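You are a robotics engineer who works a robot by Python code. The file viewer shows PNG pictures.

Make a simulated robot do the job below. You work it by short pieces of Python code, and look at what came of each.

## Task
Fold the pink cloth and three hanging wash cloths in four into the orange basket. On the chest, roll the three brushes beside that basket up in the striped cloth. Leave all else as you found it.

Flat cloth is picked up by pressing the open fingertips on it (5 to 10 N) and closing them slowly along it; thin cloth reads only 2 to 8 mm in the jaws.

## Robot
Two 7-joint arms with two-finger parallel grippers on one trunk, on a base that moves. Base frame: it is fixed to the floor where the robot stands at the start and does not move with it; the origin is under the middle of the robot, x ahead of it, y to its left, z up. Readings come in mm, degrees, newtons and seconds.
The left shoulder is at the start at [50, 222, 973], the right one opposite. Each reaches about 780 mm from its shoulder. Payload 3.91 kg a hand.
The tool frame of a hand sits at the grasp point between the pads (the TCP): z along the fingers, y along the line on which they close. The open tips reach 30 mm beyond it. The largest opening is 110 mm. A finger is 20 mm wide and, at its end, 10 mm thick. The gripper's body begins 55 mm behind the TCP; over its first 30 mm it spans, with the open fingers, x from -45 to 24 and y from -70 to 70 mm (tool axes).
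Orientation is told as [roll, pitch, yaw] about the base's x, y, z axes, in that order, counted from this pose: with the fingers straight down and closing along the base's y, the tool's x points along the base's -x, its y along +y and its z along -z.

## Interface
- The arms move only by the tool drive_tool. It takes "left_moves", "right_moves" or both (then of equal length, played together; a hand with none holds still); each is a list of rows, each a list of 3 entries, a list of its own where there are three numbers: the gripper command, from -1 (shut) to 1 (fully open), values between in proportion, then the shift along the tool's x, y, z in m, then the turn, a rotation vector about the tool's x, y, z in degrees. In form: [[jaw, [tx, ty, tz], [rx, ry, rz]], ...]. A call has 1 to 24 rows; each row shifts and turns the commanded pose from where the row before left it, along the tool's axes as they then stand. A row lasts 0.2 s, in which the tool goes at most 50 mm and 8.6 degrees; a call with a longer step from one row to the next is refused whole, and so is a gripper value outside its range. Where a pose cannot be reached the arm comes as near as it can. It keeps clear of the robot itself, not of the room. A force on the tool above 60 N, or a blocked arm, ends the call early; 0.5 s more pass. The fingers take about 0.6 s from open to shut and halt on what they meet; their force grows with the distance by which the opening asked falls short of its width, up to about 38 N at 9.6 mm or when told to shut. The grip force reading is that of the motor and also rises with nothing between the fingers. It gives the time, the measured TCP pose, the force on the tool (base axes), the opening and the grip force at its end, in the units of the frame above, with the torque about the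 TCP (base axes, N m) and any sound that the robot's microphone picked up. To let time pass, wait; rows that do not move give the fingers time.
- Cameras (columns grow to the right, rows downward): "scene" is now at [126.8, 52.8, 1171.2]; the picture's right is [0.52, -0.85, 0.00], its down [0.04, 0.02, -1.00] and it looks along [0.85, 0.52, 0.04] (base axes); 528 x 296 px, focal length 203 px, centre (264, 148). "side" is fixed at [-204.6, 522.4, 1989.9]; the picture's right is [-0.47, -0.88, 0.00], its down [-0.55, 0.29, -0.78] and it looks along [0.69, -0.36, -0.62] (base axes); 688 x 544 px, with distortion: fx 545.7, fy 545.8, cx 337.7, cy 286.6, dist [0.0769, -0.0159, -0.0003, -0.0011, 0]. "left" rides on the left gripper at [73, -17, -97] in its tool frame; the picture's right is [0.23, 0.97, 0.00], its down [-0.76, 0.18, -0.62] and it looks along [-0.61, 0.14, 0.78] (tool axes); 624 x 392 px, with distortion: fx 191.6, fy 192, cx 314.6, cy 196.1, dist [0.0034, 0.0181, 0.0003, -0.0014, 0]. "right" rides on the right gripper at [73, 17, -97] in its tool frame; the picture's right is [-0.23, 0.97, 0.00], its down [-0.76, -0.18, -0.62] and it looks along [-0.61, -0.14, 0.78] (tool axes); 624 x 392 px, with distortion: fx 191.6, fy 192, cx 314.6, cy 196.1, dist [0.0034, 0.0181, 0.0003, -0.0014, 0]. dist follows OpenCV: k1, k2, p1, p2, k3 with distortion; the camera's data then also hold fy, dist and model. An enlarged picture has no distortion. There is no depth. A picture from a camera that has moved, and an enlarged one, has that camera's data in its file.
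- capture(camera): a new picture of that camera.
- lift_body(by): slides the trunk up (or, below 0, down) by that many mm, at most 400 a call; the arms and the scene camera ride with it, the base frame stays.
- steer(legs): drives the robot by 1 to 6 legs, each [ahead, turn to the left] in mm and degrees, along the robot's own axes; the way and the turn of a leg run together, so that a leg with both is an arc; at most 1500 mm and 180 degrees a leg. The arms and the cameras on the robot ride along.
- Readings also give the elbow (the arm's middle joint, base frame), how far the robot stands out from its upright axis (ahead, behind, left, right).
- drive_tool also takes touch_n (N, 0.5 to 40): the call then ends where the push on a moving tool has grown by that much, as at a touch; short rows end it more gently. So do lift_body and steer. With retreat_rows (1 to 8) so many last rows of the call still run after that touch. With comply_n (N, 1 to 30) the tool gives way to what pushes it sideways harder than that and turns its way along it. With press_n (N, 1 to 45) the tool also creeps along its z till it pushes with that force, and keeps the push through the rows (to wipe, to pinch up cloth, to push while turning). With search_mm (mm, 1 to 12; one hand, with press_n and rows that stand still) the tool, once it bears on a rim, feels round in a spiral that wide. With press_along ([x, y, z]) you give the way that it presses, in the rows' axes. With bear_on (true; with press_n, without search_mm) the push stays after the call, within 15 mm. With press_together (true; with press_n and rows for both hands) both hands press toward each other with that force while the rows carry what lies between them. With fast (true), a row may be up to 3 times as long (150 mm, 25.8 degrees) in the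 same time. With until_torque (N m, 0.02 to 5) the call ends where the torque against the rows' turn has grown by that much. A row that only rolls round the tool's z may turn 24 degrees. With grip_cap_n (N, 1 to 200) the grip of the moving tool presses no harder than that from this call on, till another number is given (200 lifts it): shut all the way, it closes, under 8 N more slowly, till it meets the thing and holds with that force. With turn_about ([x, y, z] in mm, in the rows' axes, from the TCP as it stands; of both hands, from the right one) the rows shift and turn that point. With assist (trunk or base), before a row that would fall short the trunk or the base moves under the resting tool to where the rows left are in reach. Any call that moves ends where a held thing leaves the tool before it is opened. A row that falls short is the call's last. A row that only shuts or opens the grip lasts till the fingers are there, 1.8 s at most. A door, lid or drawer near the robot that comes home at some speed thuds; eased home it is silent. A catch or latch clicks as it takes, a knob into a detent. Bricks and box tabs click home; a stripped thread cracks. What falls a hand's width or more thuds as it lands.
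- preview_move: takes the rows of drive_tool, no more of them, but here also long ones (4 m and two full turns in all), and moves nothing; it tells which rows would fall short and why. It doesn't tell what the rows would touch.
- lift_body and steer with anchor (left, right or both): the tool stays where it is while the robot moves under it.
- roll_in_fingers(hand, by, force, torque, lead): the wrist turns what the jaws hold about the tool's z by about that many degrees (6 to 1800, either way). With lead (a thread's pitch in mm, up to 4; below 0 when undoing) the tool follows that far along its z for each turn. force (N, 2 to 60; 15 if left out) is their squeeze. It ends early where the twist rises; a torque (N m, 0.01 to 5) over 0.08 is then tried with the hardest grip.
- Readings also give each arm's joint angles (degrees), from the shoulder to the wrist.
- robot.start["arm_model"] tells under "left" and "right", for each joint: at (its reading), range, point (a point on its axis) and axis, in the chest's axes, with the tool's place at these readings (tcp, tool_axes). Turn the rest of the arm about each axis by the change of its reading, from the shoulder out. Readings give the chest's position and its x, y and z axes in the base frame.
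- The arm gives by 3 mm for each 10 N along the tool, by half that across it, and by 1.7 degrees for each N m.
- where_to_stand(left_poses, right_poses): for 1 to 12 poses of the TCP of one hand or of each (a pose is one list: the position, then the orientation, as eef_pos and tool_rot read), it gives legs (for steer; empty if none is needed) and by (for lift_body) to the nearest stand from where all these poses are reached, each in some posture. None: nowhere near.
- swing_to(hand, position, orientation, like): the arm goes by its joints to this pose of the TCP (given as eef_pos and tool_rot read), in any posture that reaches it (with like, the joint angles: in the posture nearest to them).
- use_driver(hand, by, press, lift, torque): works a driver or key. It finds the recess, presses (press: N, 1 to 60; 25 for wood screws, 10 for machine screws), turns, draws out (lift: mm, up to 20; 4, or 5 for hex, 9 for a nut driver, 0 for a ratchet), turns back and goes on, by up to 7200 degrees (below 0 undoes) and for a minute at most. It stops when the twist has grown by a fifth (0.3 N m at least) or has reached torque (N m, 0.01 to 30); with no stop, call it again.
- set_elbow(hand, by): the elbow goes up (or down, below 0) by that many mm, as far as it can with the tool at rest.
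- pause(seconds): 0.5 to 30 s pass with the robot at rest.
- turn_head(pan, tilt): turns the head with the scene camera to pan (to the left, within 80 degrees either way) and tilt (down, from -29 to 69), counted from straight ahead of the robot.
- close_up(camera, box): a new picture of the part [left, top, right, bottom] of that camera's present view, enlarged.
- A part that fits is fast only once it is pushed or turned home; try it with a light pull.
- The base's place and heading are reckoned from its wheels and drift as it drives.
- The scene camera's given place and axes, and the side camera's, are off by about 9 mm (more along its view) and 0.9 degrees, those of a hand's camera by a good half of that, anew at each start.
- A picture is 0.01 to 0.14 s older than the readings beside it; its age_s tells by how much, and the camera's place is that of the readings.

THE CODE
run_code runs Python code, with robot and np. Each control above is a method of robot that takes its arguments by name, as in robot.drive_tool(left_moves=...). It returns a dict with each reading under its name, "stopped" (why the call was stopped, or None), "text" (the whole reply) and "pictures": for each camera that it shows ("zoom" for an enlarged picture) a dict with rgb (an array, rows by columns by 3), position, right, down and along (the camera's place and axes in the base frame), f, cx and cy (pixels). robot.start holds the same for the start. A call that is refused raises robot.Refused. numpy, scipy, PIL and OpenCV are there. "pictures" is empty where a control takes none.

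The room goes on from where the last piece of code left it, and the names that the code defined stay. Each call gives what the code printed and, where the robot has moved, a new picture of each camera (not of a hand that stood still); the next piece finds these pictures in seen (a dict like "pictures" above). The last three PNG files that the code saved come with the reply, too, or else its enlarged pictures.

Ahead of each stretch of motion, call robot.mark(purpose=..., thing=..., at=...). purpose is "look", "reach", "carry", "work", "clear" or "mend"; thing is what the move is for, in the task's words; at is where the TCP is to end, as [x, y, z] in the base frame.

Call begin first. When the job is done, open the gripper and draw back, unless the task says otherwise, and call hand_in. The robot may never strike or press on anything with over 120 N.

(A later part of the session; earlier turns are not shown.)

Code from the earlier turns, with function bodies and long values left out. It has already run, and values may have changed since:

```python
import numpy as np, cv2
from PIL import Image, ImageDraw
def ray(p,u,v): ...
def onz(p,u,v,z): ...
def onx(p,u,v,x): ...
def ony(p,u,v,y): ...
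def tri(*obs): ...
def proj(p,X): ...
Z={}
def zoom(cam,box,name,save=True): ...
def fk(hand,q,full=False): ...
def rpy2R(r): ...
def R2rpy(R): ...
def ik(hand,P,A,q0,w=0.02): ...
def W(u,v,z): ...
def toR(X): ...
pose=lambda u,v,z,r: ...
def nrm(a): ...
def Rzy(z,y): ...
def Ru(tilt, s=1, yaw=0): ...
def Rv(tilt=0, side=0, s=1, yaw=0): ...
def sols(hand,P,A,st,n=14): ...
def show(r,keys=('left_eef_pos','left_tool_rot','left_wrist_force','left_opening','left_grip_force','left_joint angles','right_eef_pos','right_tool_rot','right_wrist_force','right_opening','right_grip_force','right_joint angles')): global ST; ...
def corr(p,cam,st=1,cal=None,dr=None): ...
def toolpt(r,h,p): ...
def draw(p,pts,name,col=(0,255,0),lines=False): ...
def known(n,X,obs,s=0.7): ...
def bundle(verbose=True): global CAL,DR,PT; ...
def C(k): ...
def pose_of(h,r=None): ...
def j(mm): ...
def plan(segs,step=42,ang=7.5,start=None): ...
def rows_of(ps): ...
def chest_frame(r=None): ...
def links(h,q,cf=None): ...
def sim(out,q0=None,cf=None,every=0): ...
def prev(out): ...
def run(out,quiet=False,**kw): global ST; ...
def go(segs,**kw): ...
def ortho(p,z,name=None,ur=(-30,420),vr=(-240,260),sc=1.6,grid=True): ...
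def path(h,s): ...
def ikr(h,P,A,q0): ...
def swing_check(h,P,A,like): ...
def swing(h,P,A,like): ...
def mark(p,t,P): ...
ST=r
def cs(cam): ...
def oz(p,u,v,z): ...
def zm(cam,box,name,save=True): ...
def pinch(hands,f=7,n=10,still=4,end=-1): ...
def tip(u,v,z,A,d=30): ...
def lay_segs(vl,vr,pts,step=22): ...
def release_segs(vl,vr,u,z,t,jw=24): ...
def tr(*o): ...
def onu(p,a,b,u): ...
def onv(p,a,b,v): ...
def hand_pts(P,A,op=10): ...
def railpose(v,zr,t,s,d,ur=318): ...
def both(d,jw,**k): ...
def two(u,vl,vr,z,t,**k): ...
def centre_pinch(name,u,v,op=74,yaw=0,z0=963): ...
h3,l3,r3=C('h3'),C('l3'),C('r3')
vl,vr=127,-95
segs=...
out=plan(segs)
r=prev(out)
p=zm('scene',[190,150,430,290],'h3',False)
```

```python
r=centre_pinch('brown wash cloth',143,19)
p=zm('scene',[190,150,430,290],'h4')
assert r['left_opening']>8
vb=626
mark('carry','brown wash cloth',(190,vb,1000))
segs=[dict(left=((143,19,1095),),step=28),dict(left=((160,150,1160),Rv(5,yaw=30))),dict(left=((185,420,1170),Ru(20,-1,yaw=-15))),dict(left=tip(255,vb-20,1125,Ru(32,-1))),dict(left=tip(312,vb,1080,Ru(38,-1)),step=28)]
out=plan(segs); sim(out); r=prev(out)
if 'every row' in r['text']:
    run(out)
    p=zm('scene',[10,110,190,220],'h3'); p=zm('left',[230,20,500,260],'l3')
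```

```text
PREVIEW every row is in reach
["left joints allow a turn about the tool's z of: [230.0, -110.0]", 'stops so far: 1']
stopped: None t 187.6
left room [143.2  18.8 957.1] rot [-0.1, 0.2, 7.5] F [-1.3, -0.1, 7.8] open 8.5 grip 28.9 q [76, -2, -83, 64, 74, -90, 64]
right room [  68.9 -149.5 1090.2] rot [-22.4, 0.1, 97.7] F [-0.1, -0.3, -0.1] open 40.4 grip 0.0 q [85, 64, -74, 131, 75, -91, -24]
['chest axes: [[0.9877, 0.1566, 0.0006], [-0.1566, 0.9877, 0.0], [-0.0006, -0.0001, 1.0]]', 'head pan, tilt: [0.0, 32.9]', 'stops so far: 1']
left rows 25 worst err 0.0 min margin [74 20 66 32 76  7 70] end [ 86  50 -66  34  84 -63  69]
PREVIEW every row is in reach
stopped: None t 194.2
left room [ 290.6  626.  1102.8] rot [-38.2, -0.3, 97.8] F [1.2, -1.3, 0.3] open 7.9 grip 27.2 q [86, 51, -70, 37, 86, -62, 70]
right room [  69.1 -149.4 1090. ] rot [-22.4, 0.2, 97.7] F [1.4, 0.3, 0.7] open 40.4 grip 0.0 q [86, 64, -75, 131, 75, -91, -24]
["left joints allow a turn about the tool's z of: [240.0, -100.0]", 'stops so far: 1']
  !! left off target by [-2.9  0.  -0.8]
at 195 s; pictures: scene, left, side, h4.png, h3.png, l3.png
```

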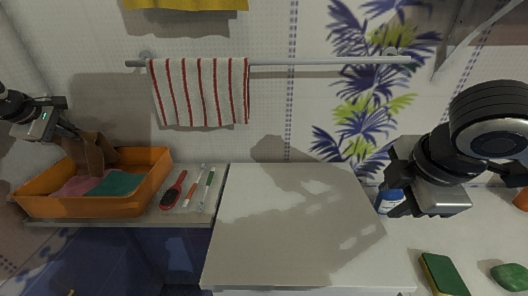

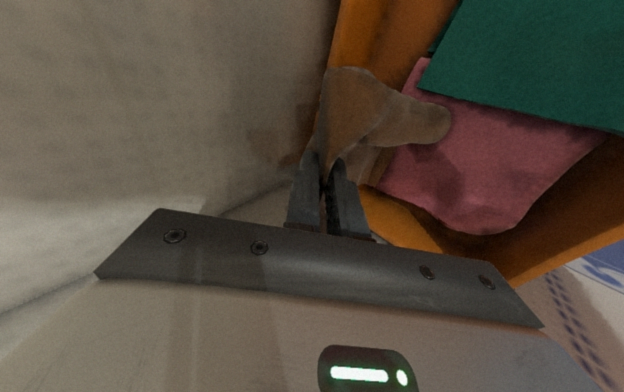

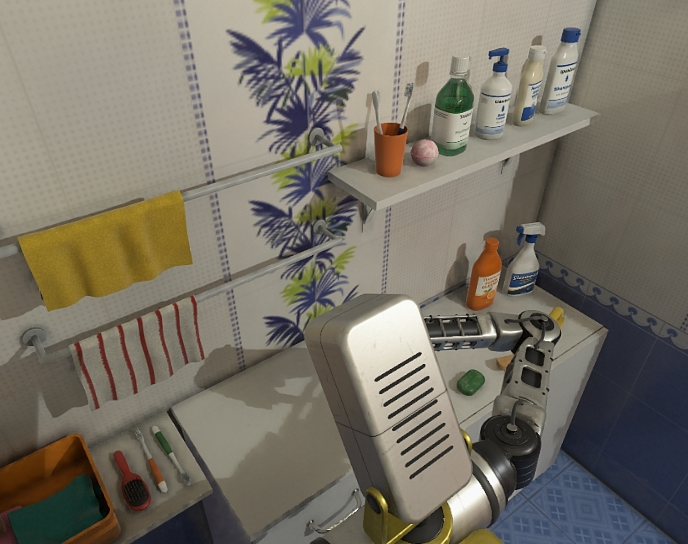

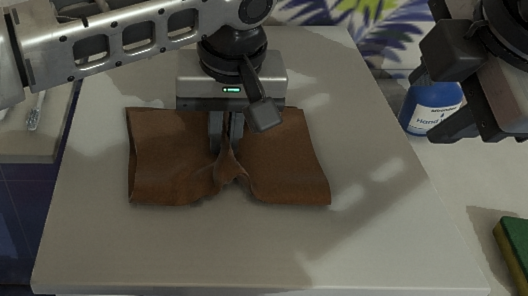

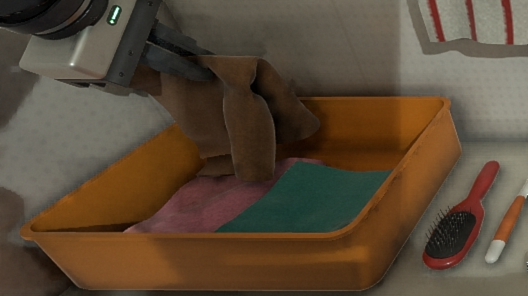

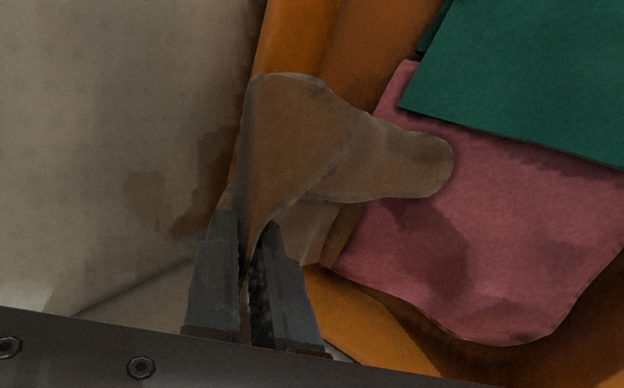

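```python
h3,l3=C('h3'),C('l3')
print('near R',tr((h3,256,181),(l3,453,163)))
print('low L',tr((h3,198,174),(l3,329,267)), tr((h3,200,158),(l3,318,262)))
print('fold R',tr((h3,256,58),(l3,250,77)))
print('far R',[onu(h3,319,127,u) for u in(340,355,370)])
p=zm('scene',[55,120,135,190],'h5')
Image.fromarray(np.clip(Z['h5']['rgb'].astype(float)*2.2,0,255).astype('uint8')).resize((Z['h5']['rgb'].shape[1]*2,Z['h5']['rgb'].shape[0]*2),Image.LANCZOS).save('o1.png')
```

```text
near R (array([256.3, 584.2, 965.7]), [0.8, 0.8])
low L (array([292.9, 690.7, 944.8]), [0.4, 0.4]) (array([298.4, 681.4, 964.8]), [0.2, 0.2])
fold R (array([ 315.4,  568.1, 1088.6]), [1.3, 1.3])
far R [array([340. , 559.6, 979.9]), array([355. , 573.3, 969.3]), array([370. , 587.1, 958.8])]
at 196 s; pictures: h5.png, o1.png
```

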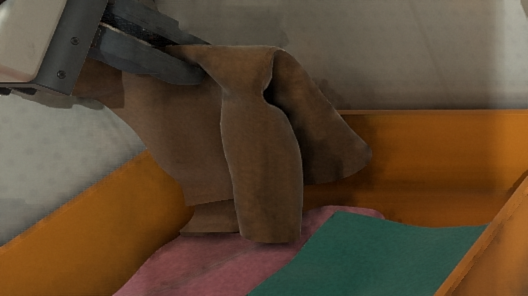

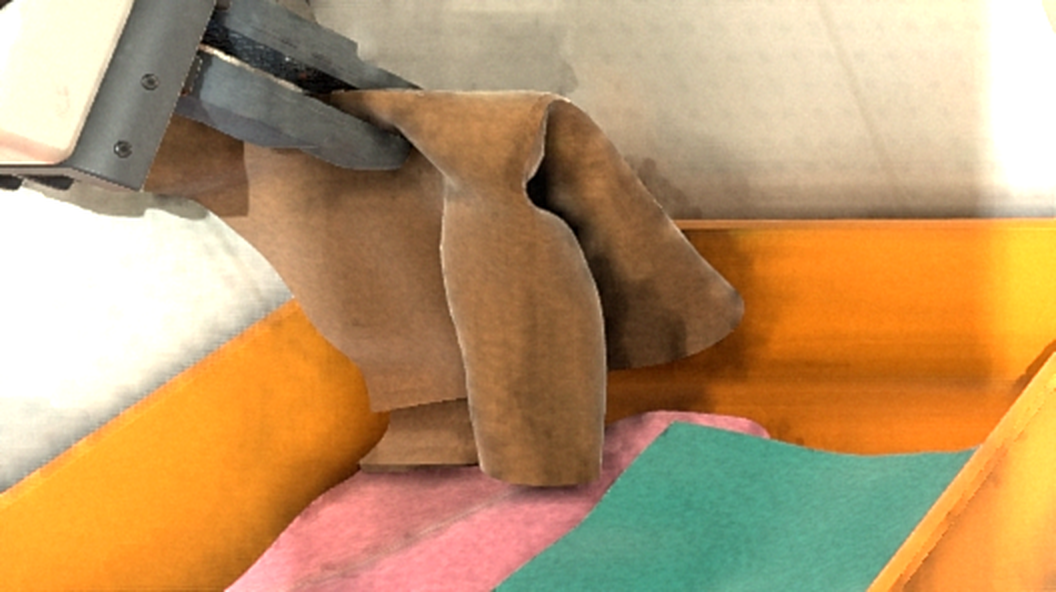

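```python
vb=624
segs=[dict(left=tip(u,vb,z,Ru(t,-1)),step=17) for u,z,t in[(350,1084,48),(350,1056,47),(295,1055,36),(248,1036,30),(214,1002,26),(194,972,22)]]
out=plan(segs); sim(out); r=prev(out)
for P,A,_ in out['left'][-3:]:
    hp=hand_pts(P,A); print(P.round(),'min body z',hp[:12,2].min().round(),'at u',hp[hp[:12,2].argmin(),0].round(),'max v',hp[:,1].max().round())
if 'every row' in r['text']:
    run(out)
    p=zm('scene',[30,140,170,220],'h3'); p=zm('left',[130,0,450,240],'l3')
```

```text
left rows 17 worst err 0.0 min margin [84 68 72 23 73 49 90] end [ 74  68 -75  63  88 -66  82]
PREVIEW every row is in reach
[ 195.  624. 1019.] min body z 1044.0 at u 117.0 max v 669.0
[ 189.  624. 1010.] min body z 1036.0 at u 112.0 max v 669.0
[ 183.  624. 1000.] min body z 1028.0 at u 107.0 max v 669.0
stopped: None t 199.5
left room [ 183.3  623.9 1000.3] rot [-22.2, -0.1, 97.6] F [1.2, -1.3, 0.0] open 7.8 grip 26.5 q [75, 69, -76, 63, 88, -65, 82]
right room [  69.3 -149.4 1089.9] rot [-22.4, 0.1, 97.7] F [-0.4, -0.3, 0.9] open 40.4 grip 0.0 q [86, 64, -75, 131, 75, -91, -24]
["left joints allow a turn about the tool's z of: [250.0, -90.0]", 'stops so far: 1']
at 200 s; pictures: scene, left, side, h3.png, l3.png
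```

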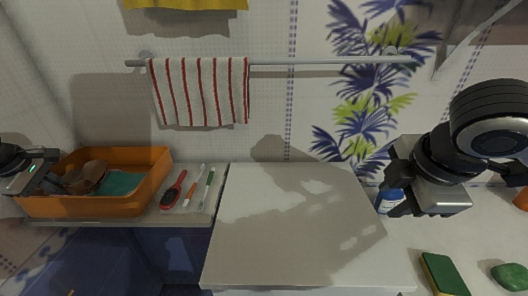

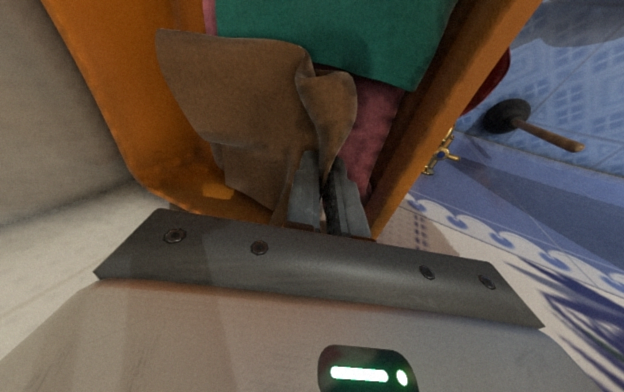

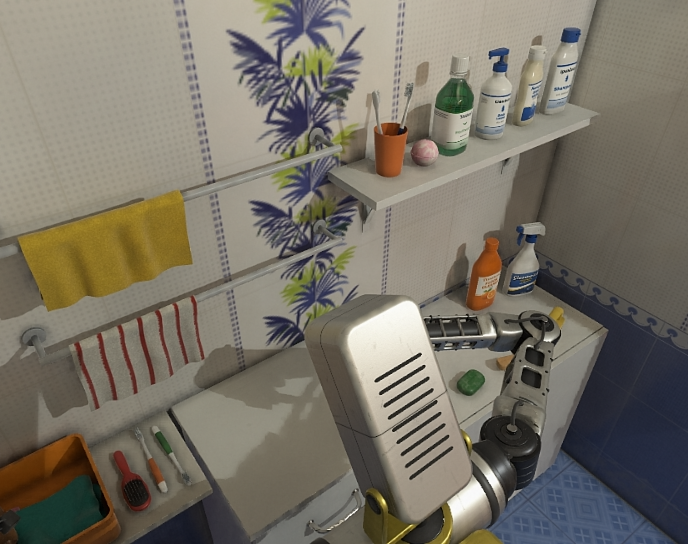

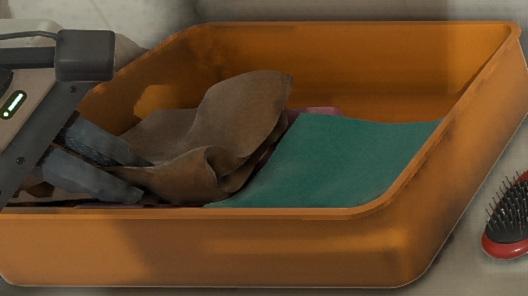

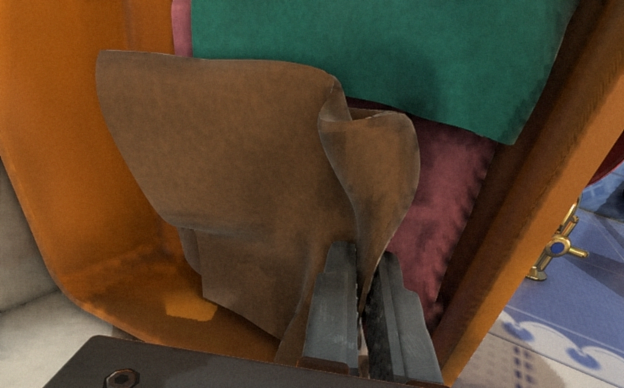

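```python
mark('clear','brown wash cloth',(185,540,1120))
segs=[dict(left=(None,None,j(25)),n=2),dict(left=tip(180,vb,1012,Ru(20,-1)),step=16),dict(left=((190,590,1110),Ru(18,-1),j(50)))]
out=plan(segs); run(out)
p=zm('scene',[35,145,155,215],'h3'); p=zm('left',[170,0,450,200],'l3')
```

```text
stopped: None t 202.3
left room [ 190.5  590.6 1109.4] rot [-17.9, 0.1, 98.1] F [0.2, -0.4, 0.7] open 50.3 grip 0.2 q [88, 64, -72, 64, 82, -87, 88]
right room [  69.3 -149.2 1089.9] rot [-22.4, 0.2, 97.7] F [-0.6, -1.0, 0.8] open 40.4 grip 0.1 q [86, 64, -75, 131, 75, -91, -24]
["left joints allow a turn about the tool's z of: [260.0, -80.0]", 'stops so far: 1']
at 202 s; pictures: scene, left, side, h3.png, l3.png
```

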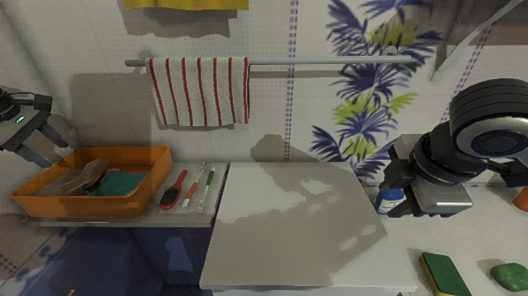

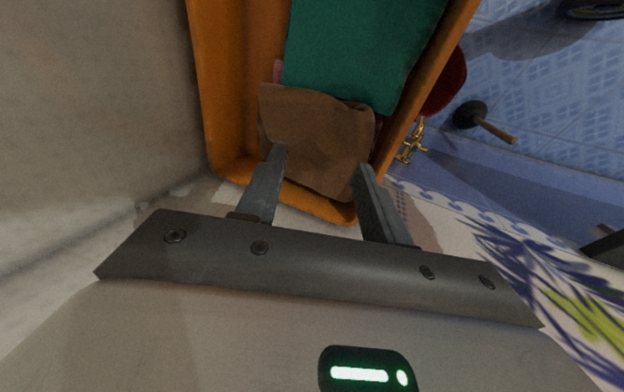

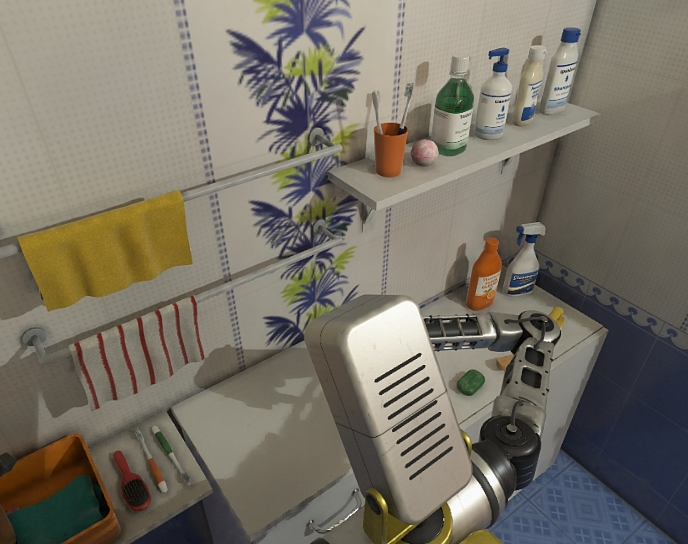

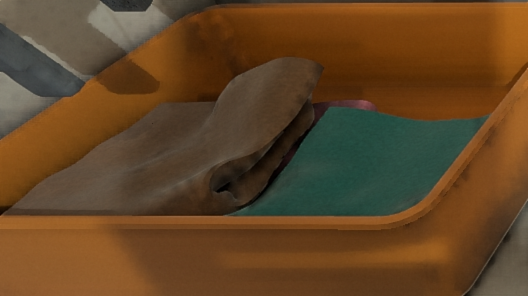

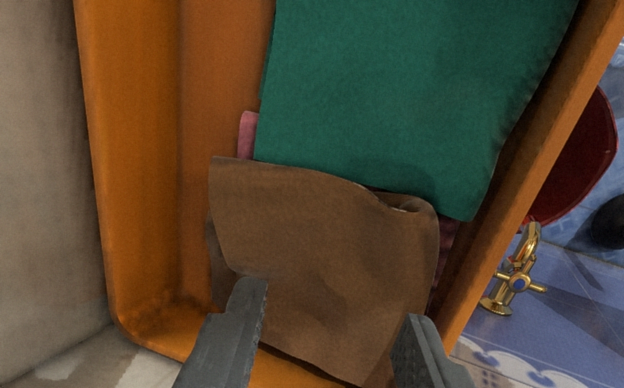

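```python
h3,l3=C('h3'),C('l3')
print('top far R',tr((h3,322,68),(l3,212,157)))
print('fold R',tr((h3,215,200),(l3,432,210)))
print('teal far L',tr((h3,328,106),(l3,253,160)))
print('pink far R',tr((h3,374,103),(l3,243,112)))
print('far L',[onu(h3,160,103,u) for u in(300,315,330)])
ortho(cs('left'),965,'o1',ur=(100,400),vr=(400,740),sc=2.2)
p=zm('scene',[65,150,125,200],'h5',False)
Image.fromarray(np.clip(Z['h5']['rgb'].astype(float)*2.2,0,255).astype('uint8')).resize((Z['h5']['rgb'].shape[1]*2,Z['h5']['rgb'].shape[0]*2),Image.LANCZOS).save('o2.png')
```

```text
top far R (array([305.5, 571.4, 988.1]), [0.0, 0.0])
fold R (array([181.8, 561.5, 976.9]), [1.5, 1.5])
teal far L (array([293.6, 570.9, 961.6]), [0.6, 0.6])
pink far R (array([308.4, 549.4, 952.4]), [0.9, 0.9])
far L [array([300. , 704.5, 959.3]), array([315. , 723.7, 947.3]), array([330. , 743. , 935.3])]
at 202 s; pictures: o1.png, o2.png
```

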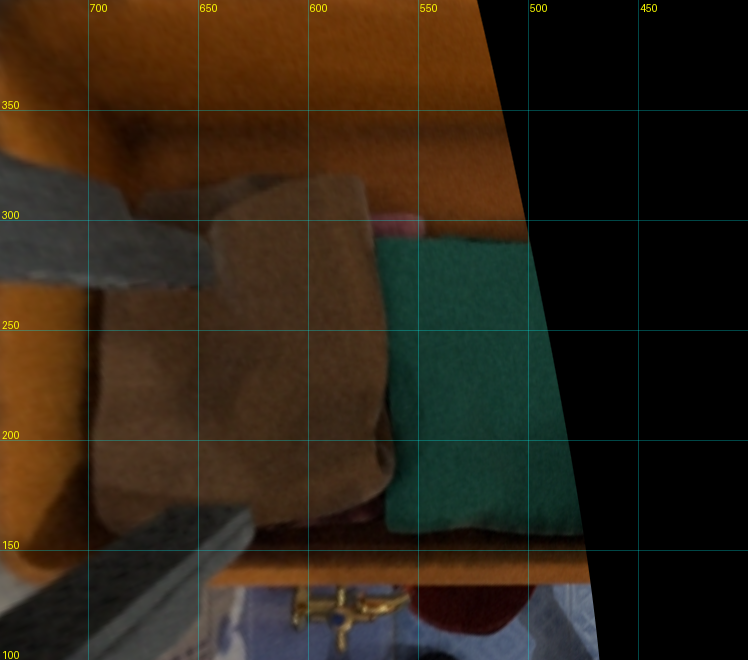

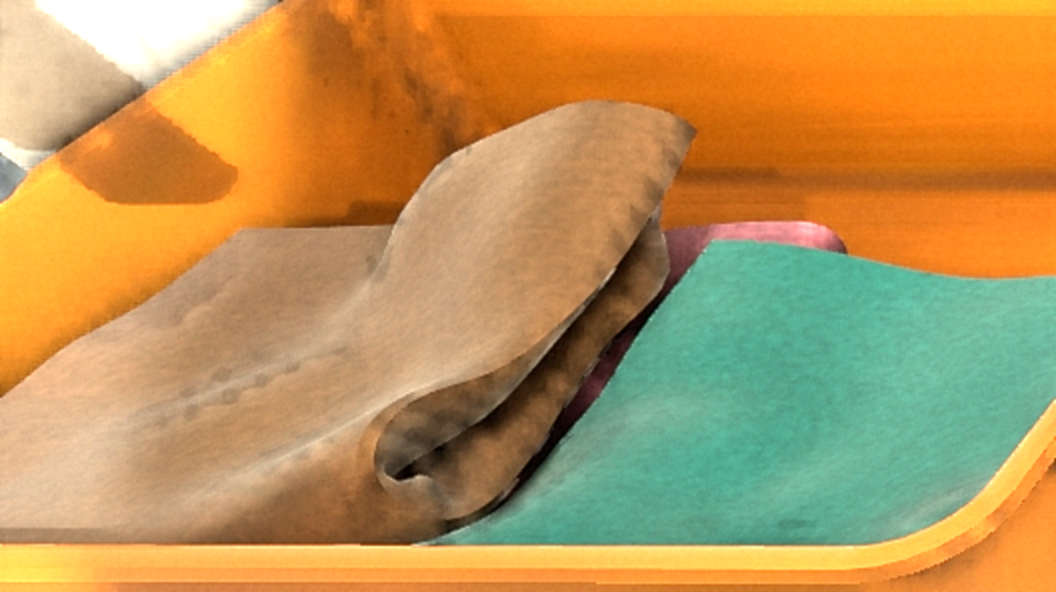

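```python
mark('work','brown wash cloth',(272,596,985))
A=Ru(24,-1)
go([dict(left=(*tip(282,596,1005,A),j(8)))],quiet=True)
r=go([dict(left=tip(284,596,942,A),step=8)],touch_n=5)
p=zm('scene',[35,145,155,215],'h3')
mark('clear','brown wash cloth',(200,540,1120))
go([dict(left=tip(280,596,1020,A),step=25),dict(left=((215,540,1130),Ru(24,-1,yaw=-10),j(39)))])
p=zm('scene',[35,145,155,215],'h4')
```

```text
["left joints allow a turn about the tool's z of: [240.0, -90.0]", 'stops so far: 1']
stopped: stopped in row 7 (left hand): the force on the tool changed by as much as was asked; the commanded pose now lies on the row's line, as far along as the tool got t 205.9
left room [271.7 596.  991.3] rot [-23.9, 0.2, 97.7] F [0.0, -2.0, 3.5] open 7.0 grip 0.0 q [77, 46, -71, 33, 84, -65, 73]
right room [  69.1 -149.7 1089.8] rot [-22.4, 0.1, 97.7] F [0.0, -1.3, 1.6] open 40.4 grip 0.1 q [86, 64, -75, 131, 75, -91, -24]
["left joints allow a turn about the tool's z of: [240.0, -100.0]", 'stops so far: 1', "stopped in row 7 (left hand): the force on the tool changed by as much as was asked; the commanded pose now lies on the row's line, as far along as the tool got"]
  !! left off target by [-0.1 -0.  21.9]
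stopped: None t 207.5
left room [ 214.2  538.9 1128.8] rot [-23.9, -0.6, 87.6] F [0.1, -1.0, -0.2] open 39.3 grip 0.0 q [88, 62, -70, 70, 84, -83, 84]
right room [  69.4 -149.5 1090. ] rot [-22.4, 0.1, 97.7] F [0.0, -1.2, 0.5] open 40.4 grip 0.1 q [86, 64, -75, 131, 75, -91, -24]
["left joints allow a turn about the tool's z of: [250.0, -80.0]", 'stops so far: 1']
at 207 s; pictures: scene, left, side, h3.png, h4.png
```

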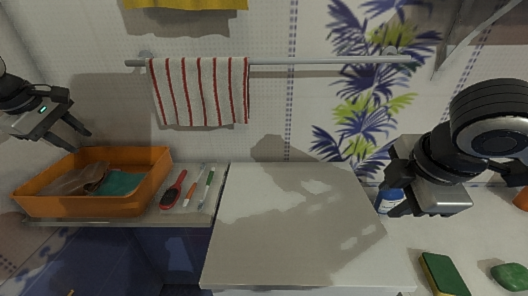

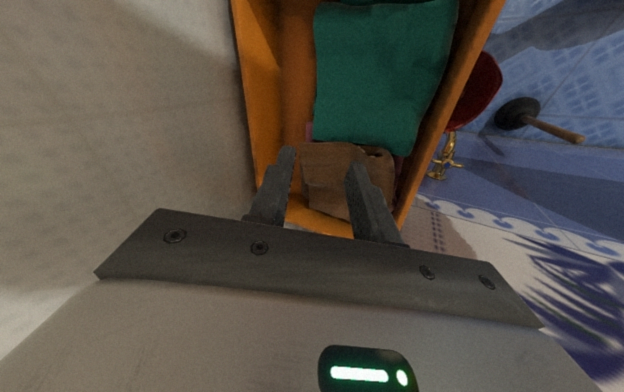

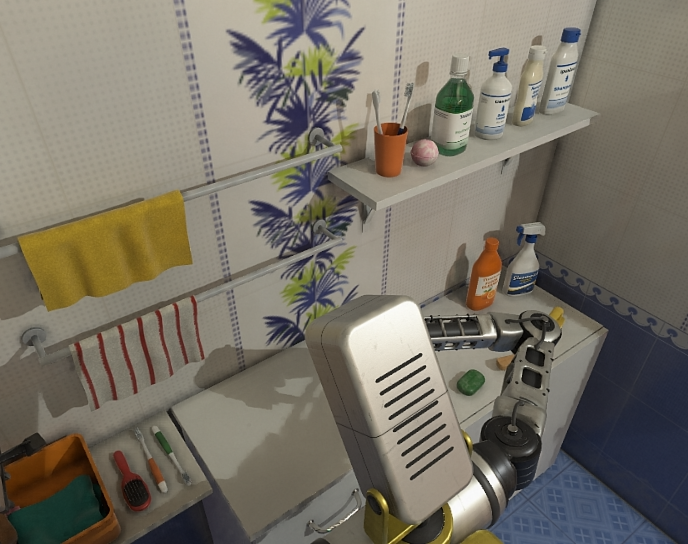

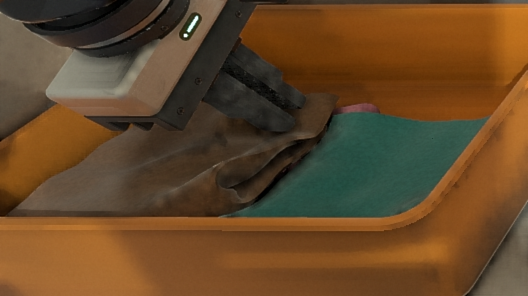

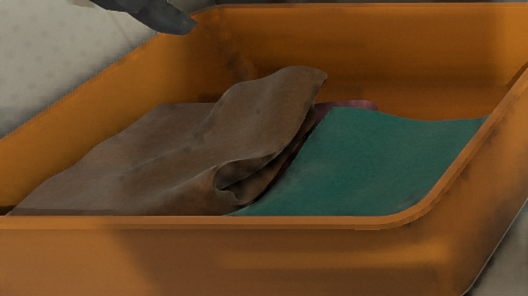

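```python
show(ST)
p=zm('side',[0,170,220,330],'y0')
y0=C('y0')
vl,vr,zr=343,132,1501; tl,trr=66,80
mark('reach','yellow wash cloth',railpose(vl,zr,tl,1,10)[0])
segs=[dict(left=((150,440,1310),Rv(45),j(40)),right=((140,-20,1290),Ru(50,-1))),
      dict(left=(*railpose(vl,zr+3,tl,1,-42,ur=316),j(39)),right=(*railpose(vr,zr+3,trr,-1,-42,ur=316),j(39)))]
out=plan(segs,ang=8.4); sim(out); r=prev(out)
o2=plan(segs+[both(10,j(30))]); sim(o2)
if 'every row' in r['text'] and len(out['left'])<=26:
    run(out)
    p=zm('left',[130,30,470,250],'l3'); p=zm('right',[160,30,500,250],'r3')
```

```text
stopped: None t 207.5
left room [ 214.2  538.9 1128.8] rot [-23.9, -0.6, 87.6] F [0.1, -1.0, -0.2] open 39.3 grip 0.0 q [88, 62, -70, 70, 84, -83, 84]
right room [  69.4 -149.5 1090. ] rot [-22.4, 0.1, 97.7] F [0.0, -1.2, 0.5] open 40.4 grip 0.1 q [86, 64, -75, 131, 75, -91, -24]
left rows 21 worst err 0.0 min margin [42 53 76 43 81 23 91] end [128  30 -71  56  69 -80 -68]
right rows 21 worst err 0.0 min margin [ 41  17  68  13  89  15 140] end [129  -6 -79  50  48 -76 -32]
PREVIEW every row is in reach
left rows 27 worst err 0.0 min margin [42 48 75 43 81 23 91] end [125  25 -72  46  68 -73 -72]
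right rows 27 worst err 0.0 min margin [ 41   9  67  13  89  15 132] end [126 -14 -80  30  48 -65 -40]
stopped: None t 212.1
left room [ 249.2  345.2 1534.1] rot [66.0, -0.2, -82.3] F [0.0, -2.3, 1.2] open 39.3 grip 0.0 q [127, 30, -69, 56, 68, -80, -68]
right room [ 245.3  131.4 1516.7] rot [-80.0, 0.0, 97.4] F [0.7, -1.4, 1.4] open 40.4 grip 0.0 q [126, -6, -75, 50, 43, -78, -34]
["left joints allow a turn about the tool's z of: [100.0, -250.0]", "right joints allow a turn about the tool's z of: [230.0, -140.0]", 'stops so far: 1']
at 212 s; pictures: scene, right, left, side, y0.png, l3.png, r3.png
```

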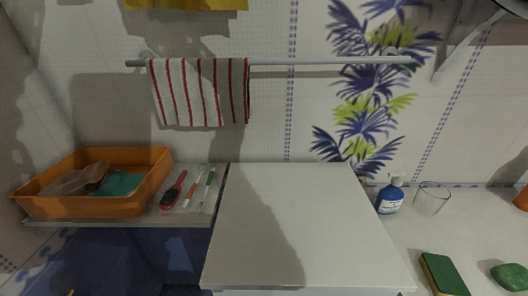

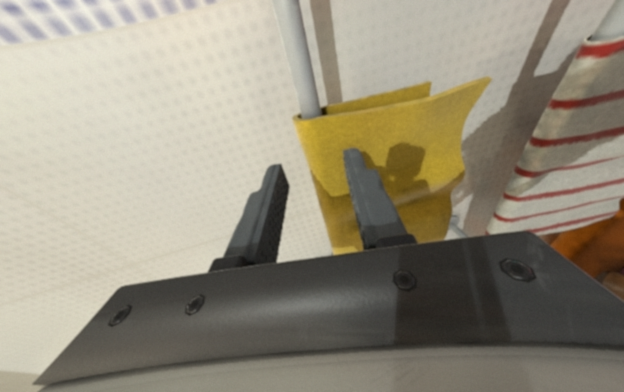

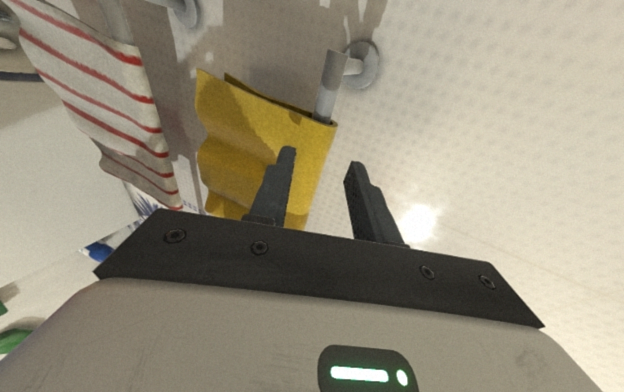

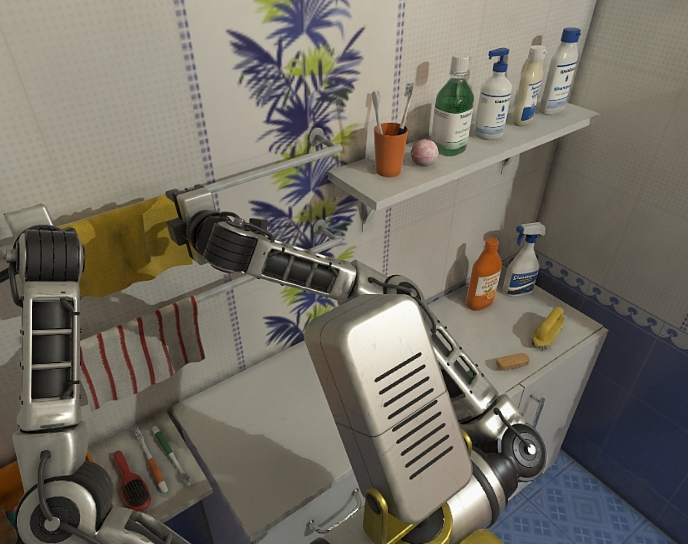

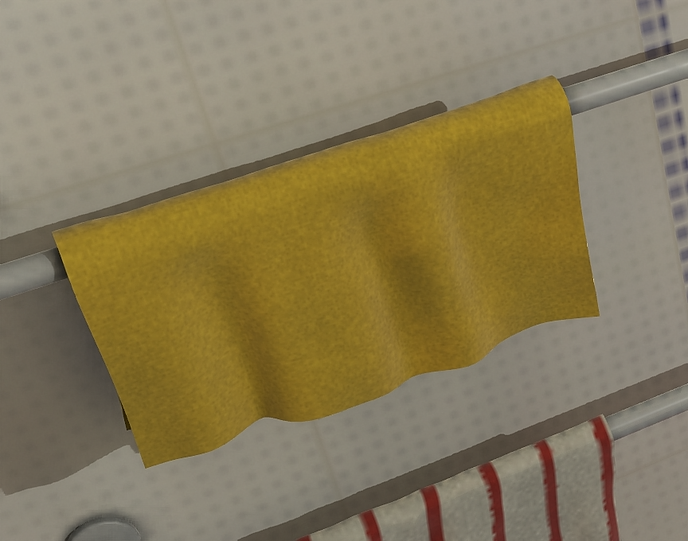

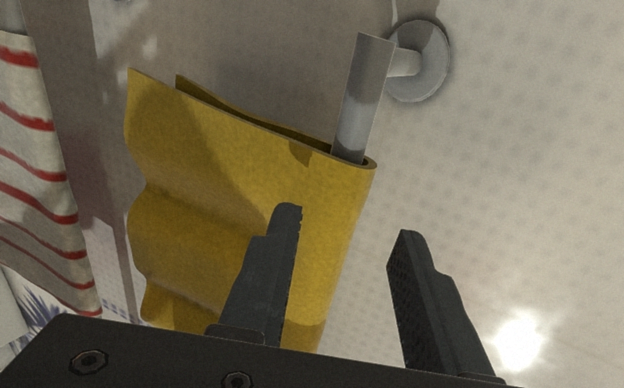

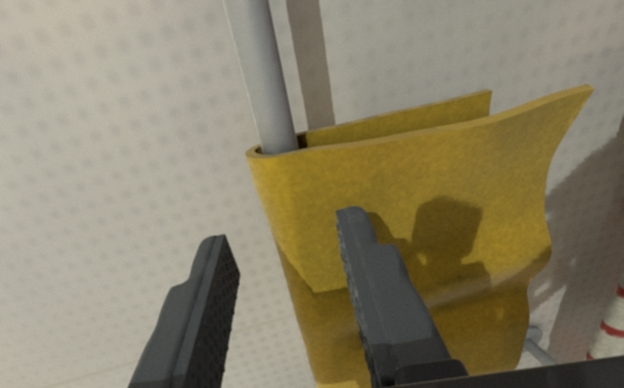

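```python
l3,r3=C('l3'),C('r3'); hb0=corr(Z['hb'],'scene',0)
print('front BL',tr((l3,129,68),(y0,146,467)),'back BL',tr((l3,177,74),(y0,128,430)))
print('top L',tr((l3,377,165),(y0,53,233)),'rail',onu(l3,333,147,316),onu(l3,365,153,316),'end',tr((l3,375,37),(hb0,40,147),(C('h1'),246,44)))
print('front BR',tr((r3,592,88),(y0,599,316)),'back BR',tr((r3,490,91),(hb0,204,185)))
print('top R',tr((r3,246,153),(y0,552,76)),'rail',onu(r3,261,140,317),onu(r3,296,135,317))
```

```text
front BL (array([ 307.8,  367.5, 1374.3]), [1.4, 1.4]) back BL (array([ 327.1,  368.2, 1387.3]), [1.4, 1.4])
top L (array([ 314.5,  364.7, 1516.7]), [0.2, 0.2]) rail [ 316.   364.4 1492.9] [ 316.   367.1 1509. ] end (array([ 311.3,  411.8, 1500.1]), [2.6, 3.3, 2.1])
front BR (array([ 301.5,  115.4, 1367.4]), [0.7, 0.7]) back BR (array([ 334.3,  113.2, 1391.4]), [0.8, 0.8])
top R (array([ 322.1,  106.5, 1515.4]), [0.3, 0.3]) rail [ 317.   101.6 1507.8] [ 317.   103.8 1492.5]
at 212 s; pictures: none, as the robot has not moved
```

```python
vl,vr,zr0=343,128,1500.5
def both(d,jw,**k): return dict(left=(*railpose(vl,zr,tl,1,d,ur=315),jw),right=(*railpose(vr,zr,trr,-1,d,ur=318),jw),**k)
zr=zr0+4.5; s1_=both(-12,j(39),step=16); s2_=both(10,j(39),n=3)
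zr=zr0; s3_=both(10,j(31),n=1)
out=plan([s1_,s2_,s3_]); r=prev(out); assert 'every row' in r['text']
run(out,quiet=True)
r=go([dict(left=(None,None,-1),right=(None,None,-1),n=4,snap=True)],grip_cap_n=13)
assert 17<r['left_opening']<26 and 17<r['right_opening']<26
mark('work','yellow wash cloth',railpose(vl,zr,tl,1,-18)[0])
r=go([both(-18,-1,n=10)])
p=zm('left',[200,60,440,220],'l3'); p=zm('right',[220,60,460,220],'r3')
```

```text
PREVIEW every row is in reach
["left joints allow a turn about the tool's z of: [100.0, -250.0]", "right joints allow a turn about the tool's z of: [220.0, -130.0]", 'stops so far: 1']
stopped: None t 215.7
left room [ 296.5  343.3 1508.6] rot [66.0, -0.3, -82.2] F [2.3, -1.8, 0.3] open 21.7 grip 10.7 q [123, 26, -69, 48, 66, -74, -71]
right room [ 298.2  128.6 1504.1] rot [-80.0, 0.2, 98.0] F [1.5, -1.6, 4.8] open 21.8 grip 10.8 q [124, -12, -74, 33, 42, -66, -40]
["left joints allow a turn about the tool's z of: [100.0, -250.0]", "right joints allow a turn about the tool's z of: [220.0, -130.0]", 'stops so far: 1']
stopped: None t 218.6
left room [ 270.4  343.  1519.9] rot [66.4, 0.2, -82.2] F [-1.1, -1.1, 1.1] open 5.9 grip 15.5 q [125, 29, -68, 54, 66, -78, -68]
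right room [ 270.   128.2 1508.7] rot [-79.9, -0.2, 97.7] F [-0.4, -1.7, 1.1] open 5.9 grip 19.0 q [124, -8, -74, 44, 42, -73, -36]
["left joints allow a turn about the tool's z of: [100.0, -250.0]", "right joints allow a turn about the tool's z of: [230.0, -140.0]", 'stops so far: 1']
at 220 s; pictures: scene, right, left, side, l3.png, r3.png
```

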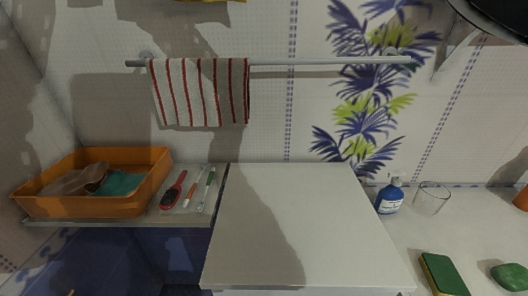

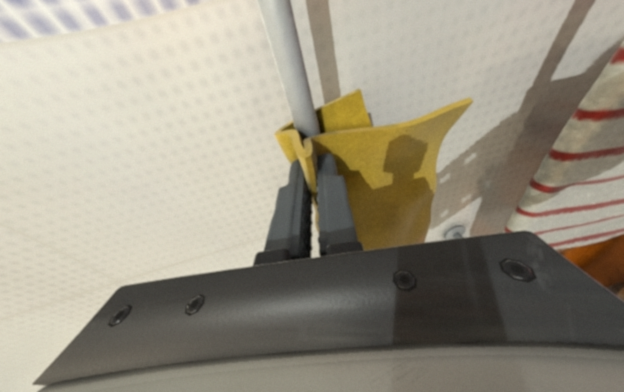

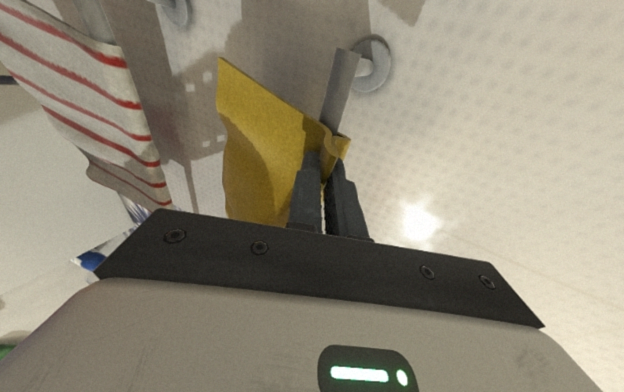

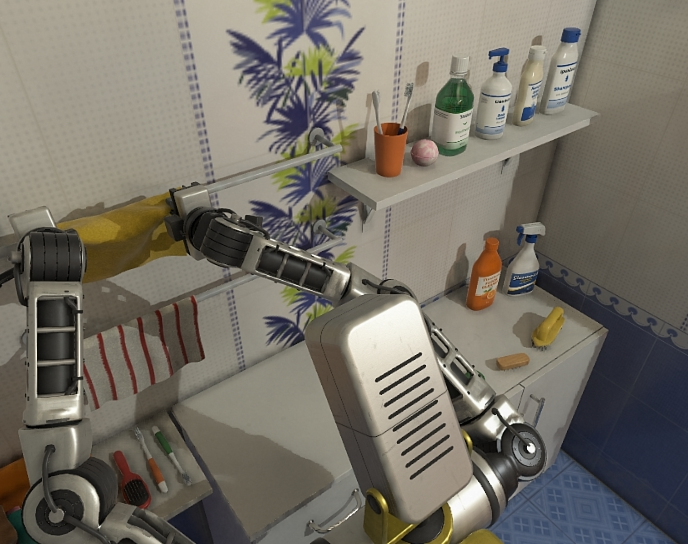

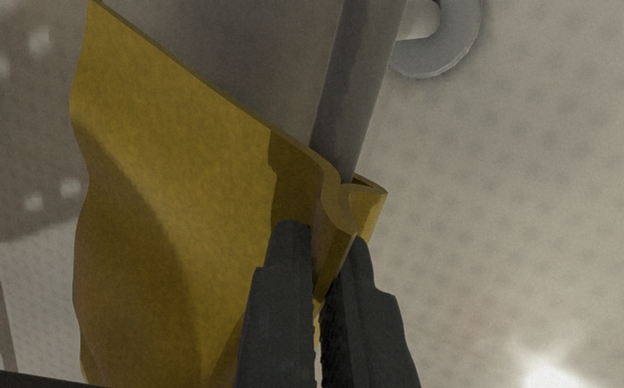

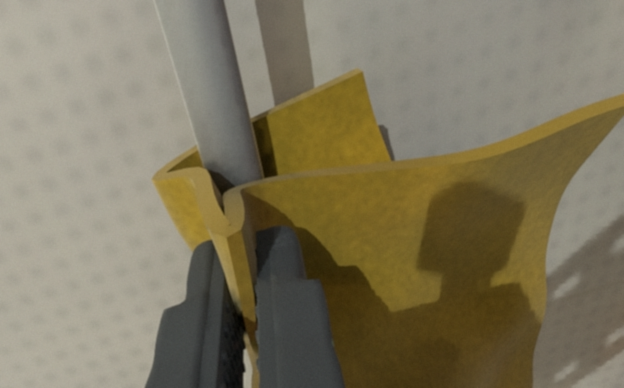

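```python
mark('carry','yellow wash cloth',(233,124,1112))
segs=[two(250,343,128,1520,66,step=20),two(185,325,109,1495,56,step=26),two(185,215,-2,1300,40,step=44),two(210,145,-73,1170,30,step=42),two(245,124,-95,1085,22,step=28)]
out=plan(segs); sim(out); r=prev(out); assert 'every row' in r['text']
r=run(out,grip_cap_n=200)
p=zm('scene',[190,110,430,270],'h4')
assert not r['stopped'] and r['left_opening']>3 and r['right_opening']>3
mark('work','yellow wash cloth',(85,125,960))
vl,vr=126,-95
segs=[two(u,vl,vr,z,t,step=22) for u,z,t in[(232,1045,24),(195,1017,30),(158,987,37),(128,958,42),(105,940,45)]]
out=plan(segs); r=prev(out); assert 'every row' in r['text']
run(out)
p=zm('left',[240,60,440,200],'l3'); p=zm('right',[200,70,400,210],'r3')
```

```text
left rows 19 worst err 0.0 min margin [ 40  38  61  48  85  16 105] end [ 96  15 -86  76  75 -85 -31]
right rows 19 worst err 0.0 min margin [ 37   7  71  25  92   8 123] end [ 89  36 -76  88  72 -90 -40]
PREVIEW every row is in reach
stopped: None t 225.3
left room [ 232.5  123.9 1113. ] rot [22.0, 0.0, -82.5] F [-0.6, -1.6, 1.1] open 4.9 grip 38.2 q [96, 15, -85, 76, 75, -86, -31]
right room [ 235.3  -96.2 1113.2] rot [-22.2, 0.1, 97.8] F [0.3, -0.8, 0.9] open 5.1 grip 38.0 q [91, 37, -79, 88, 73, -88, -40]
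["left joints allow a turn about the tool's z of: [140.0, -210.0]", "right joints allow a turn about the tool's z of: [230.0, -130.0]", 'stops so far: 1']
PREVIEW every row is in reach
stopped: None t 229.3
left room [ 82.6 126.2 962.4] rot [44.7, 0.2, -82.5] F [1.8, -0.6, 0.7] open 4.9 grip 37.6 q [78, 24, -105, 122, 26, -90, 15]
right room [ 82.5 -94.  961.6] rot [-44.8, -0.1, 97.5] F [0.6, -1.0, 1.7] open 5.1 grip 38.2 q [64, 54, -94, 134, 17, -81, 0]
["left joints allow a turn about the tool's z of: [230.0, -230.0]", "right joints allow a turn about the tool's z of: [250.0, -210.0]", 'stops so far: 1']
at 229 s; pictures: scene, right, left, side, h4.png, l3.png, r3.png
```

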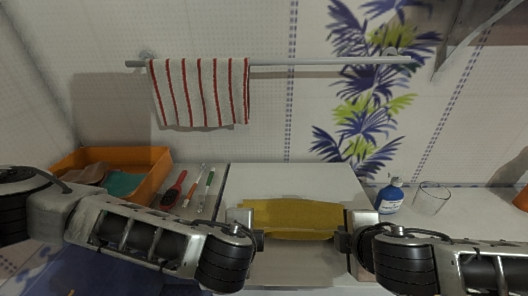

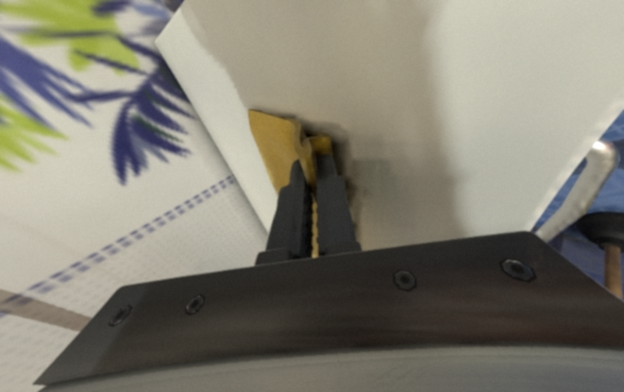

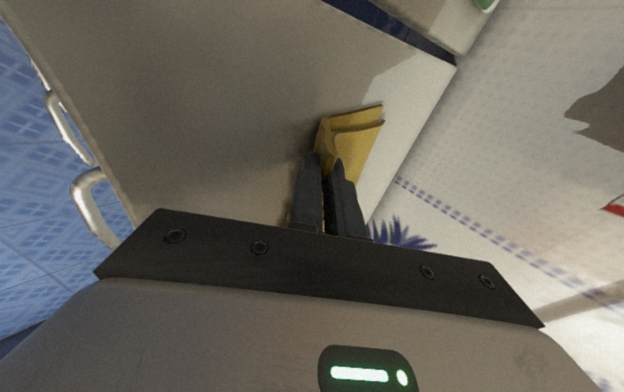

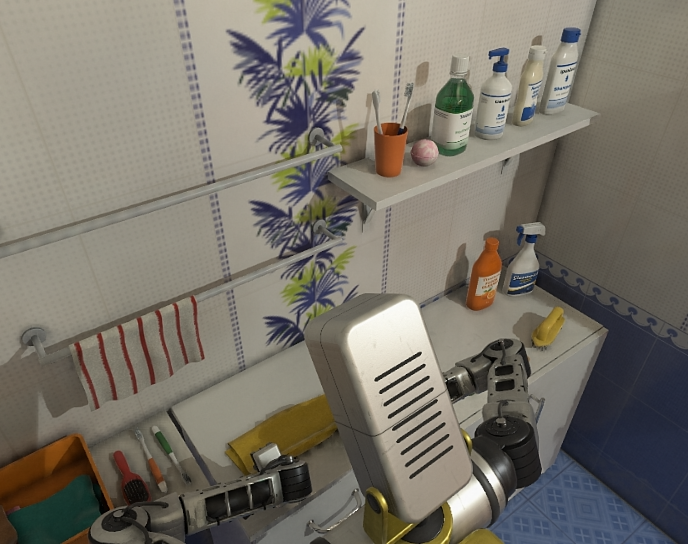

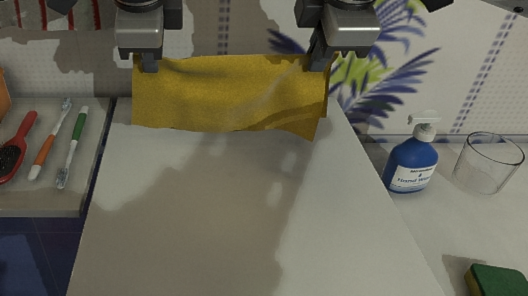

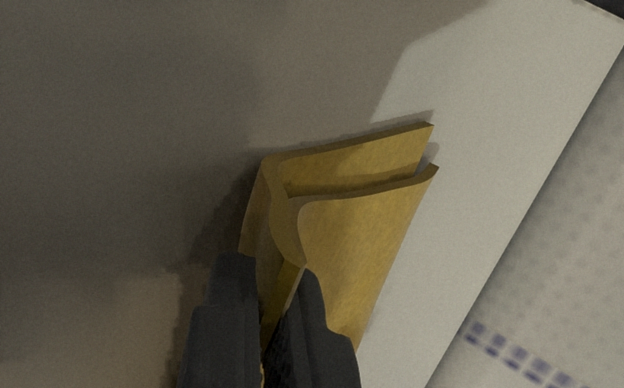

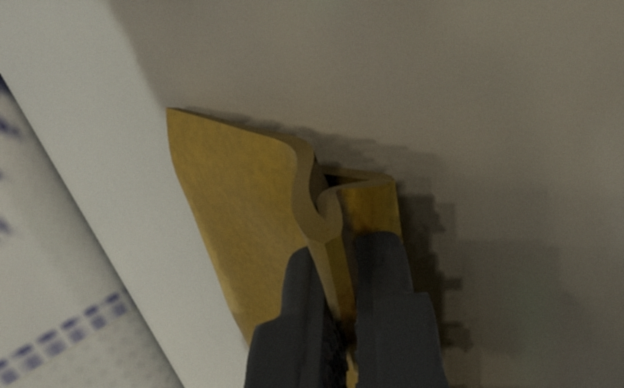

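```python
segs=[two(77,vl,vr,941,40,step=14)]
out=plan(segs); sim(out); r=prev(out); assert 'every row' in r['text']
run(out)
p=zm('right',[200,70,400,210],'r3'); p=zm('scene',[190,150,430,290],'h3')
```

```text
left rows 2 worst err 0.0 min margin [ 92  47  42  18 133  23 157] end [  78   24 -104  126   31  -92   15]
right rows 2 worst err 0.0 min margin [105  78  54   6 141  32 172] end [ 65  55 -93 138  23 -83   0]
PREVIEW every row is in reach
stopped: None t 230.3
left room [ 57.8 126.6 963.6] rot [40.1, -0.4, -82.1] F [-0.5, -0.7, 0.4] open 4.9 grip 37.8 q [78, 25, -104, 126, 31, -91, 16]
right room [ 58.5 -94.9 964.5] rot [-40.1, 0.0, 97.5] F [0.2, -0.5, 0.3] open 5.1 grip 38.1 q [65, 55, -92, 138, 23, -84, 0]
["left joints allow a turn about the tool's z of: [230.0, -230.0]", "right joints allow a turn about the tool's z of: [250.0, -210.0]", 'stops so far: 1']
at 230 s; pictures: scene, right, left, side, r3.png, h3.png
```

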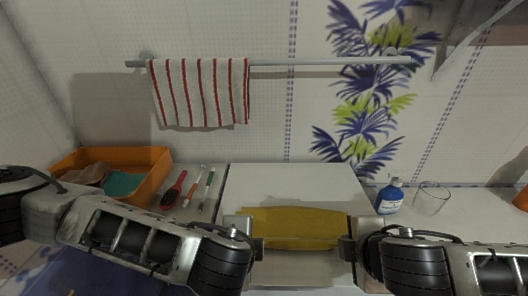

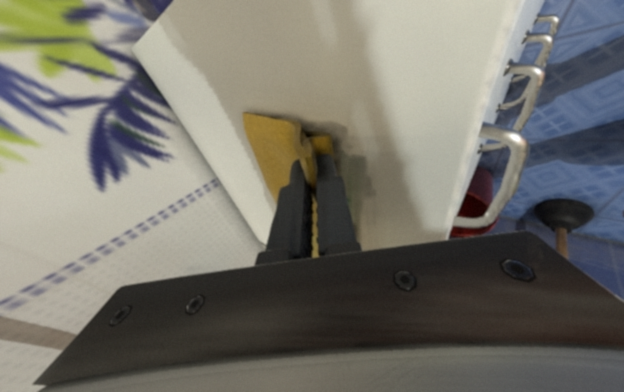

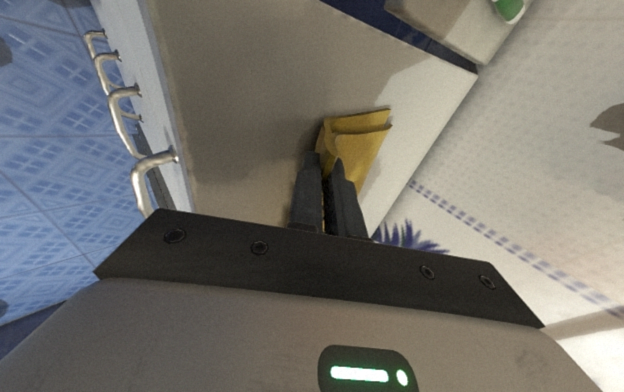

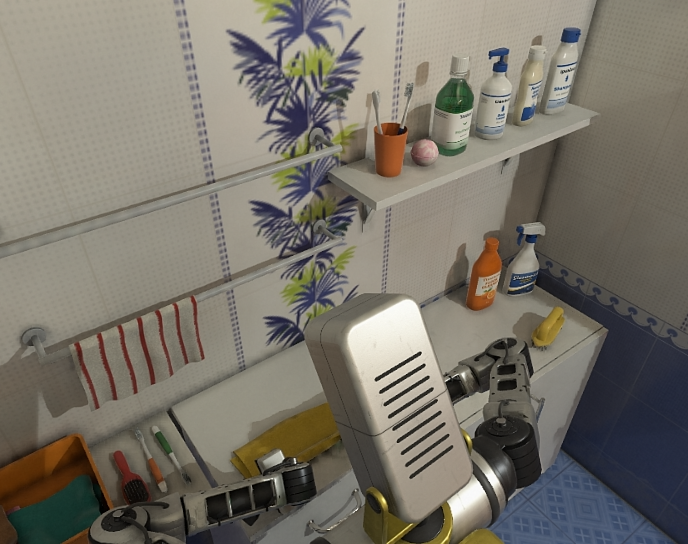

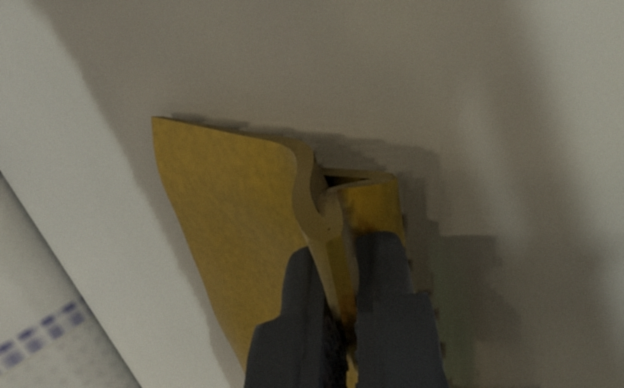

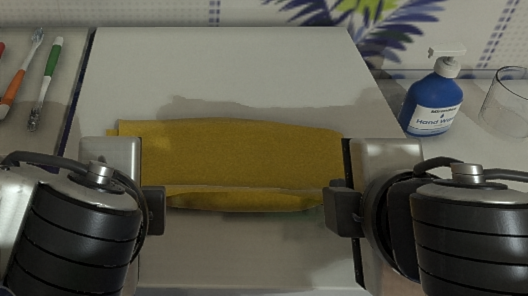

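```python
mark('mend','yellow wash cloth',(268,126,1085))
vl,vr=127,-96
segs=[two(85,vl,vr,1010,30,step=28),two(150,vl,vr,1062,26,step=32),two(280,vl,vr,1058,30,step=36)]
out=plan(segs); sim(out); r=prev(out); assert 'every row' in r['text']
run(out)
p=zm('scene',[190,110,430,270],'h3'); p=zm('left',[200,40,440,230],'l3'); p=zm('right',[200,40,440,230],'r3')
```

```text
left rows 10 worst err 0.0 min margin [ 78  38  47  18  96  23 142] end [ 91  15 -86  75  64 -78 -30]
right rows 10 worst err 0.0 min margin [ 85  60  58   6  97  24 133] end [ 85  37 -78  87  62 -80 -39]
PREVIEW every row is in reach
stopped: None t 232.9
left room [ 265.   126.1 1083.6] rot [30.0, 0.3, -82.2] F [-0.4, -2.0, -1.4] open 4.9 grip 38.5 q [91, 15, -87, 75, 64, -78, -30]
right room [ 264.2  -95.3 1083.9] rot [-30.0, 0.0, 98.2] F [-0.8, -0.7, 0.9] open 5.1 grip 38.0 q [86, 37, -79, 87, 63, -79, -39]
["left joints allow a turn about the tool's z of: [140.0, -250.0]", "right joints allow a turn about the tool's z of: [270.0, -140.0]", 'stops so far: 1']
at 234 s; pictures: scene, right, left, side, h3.png, l3.png, r3.png
```

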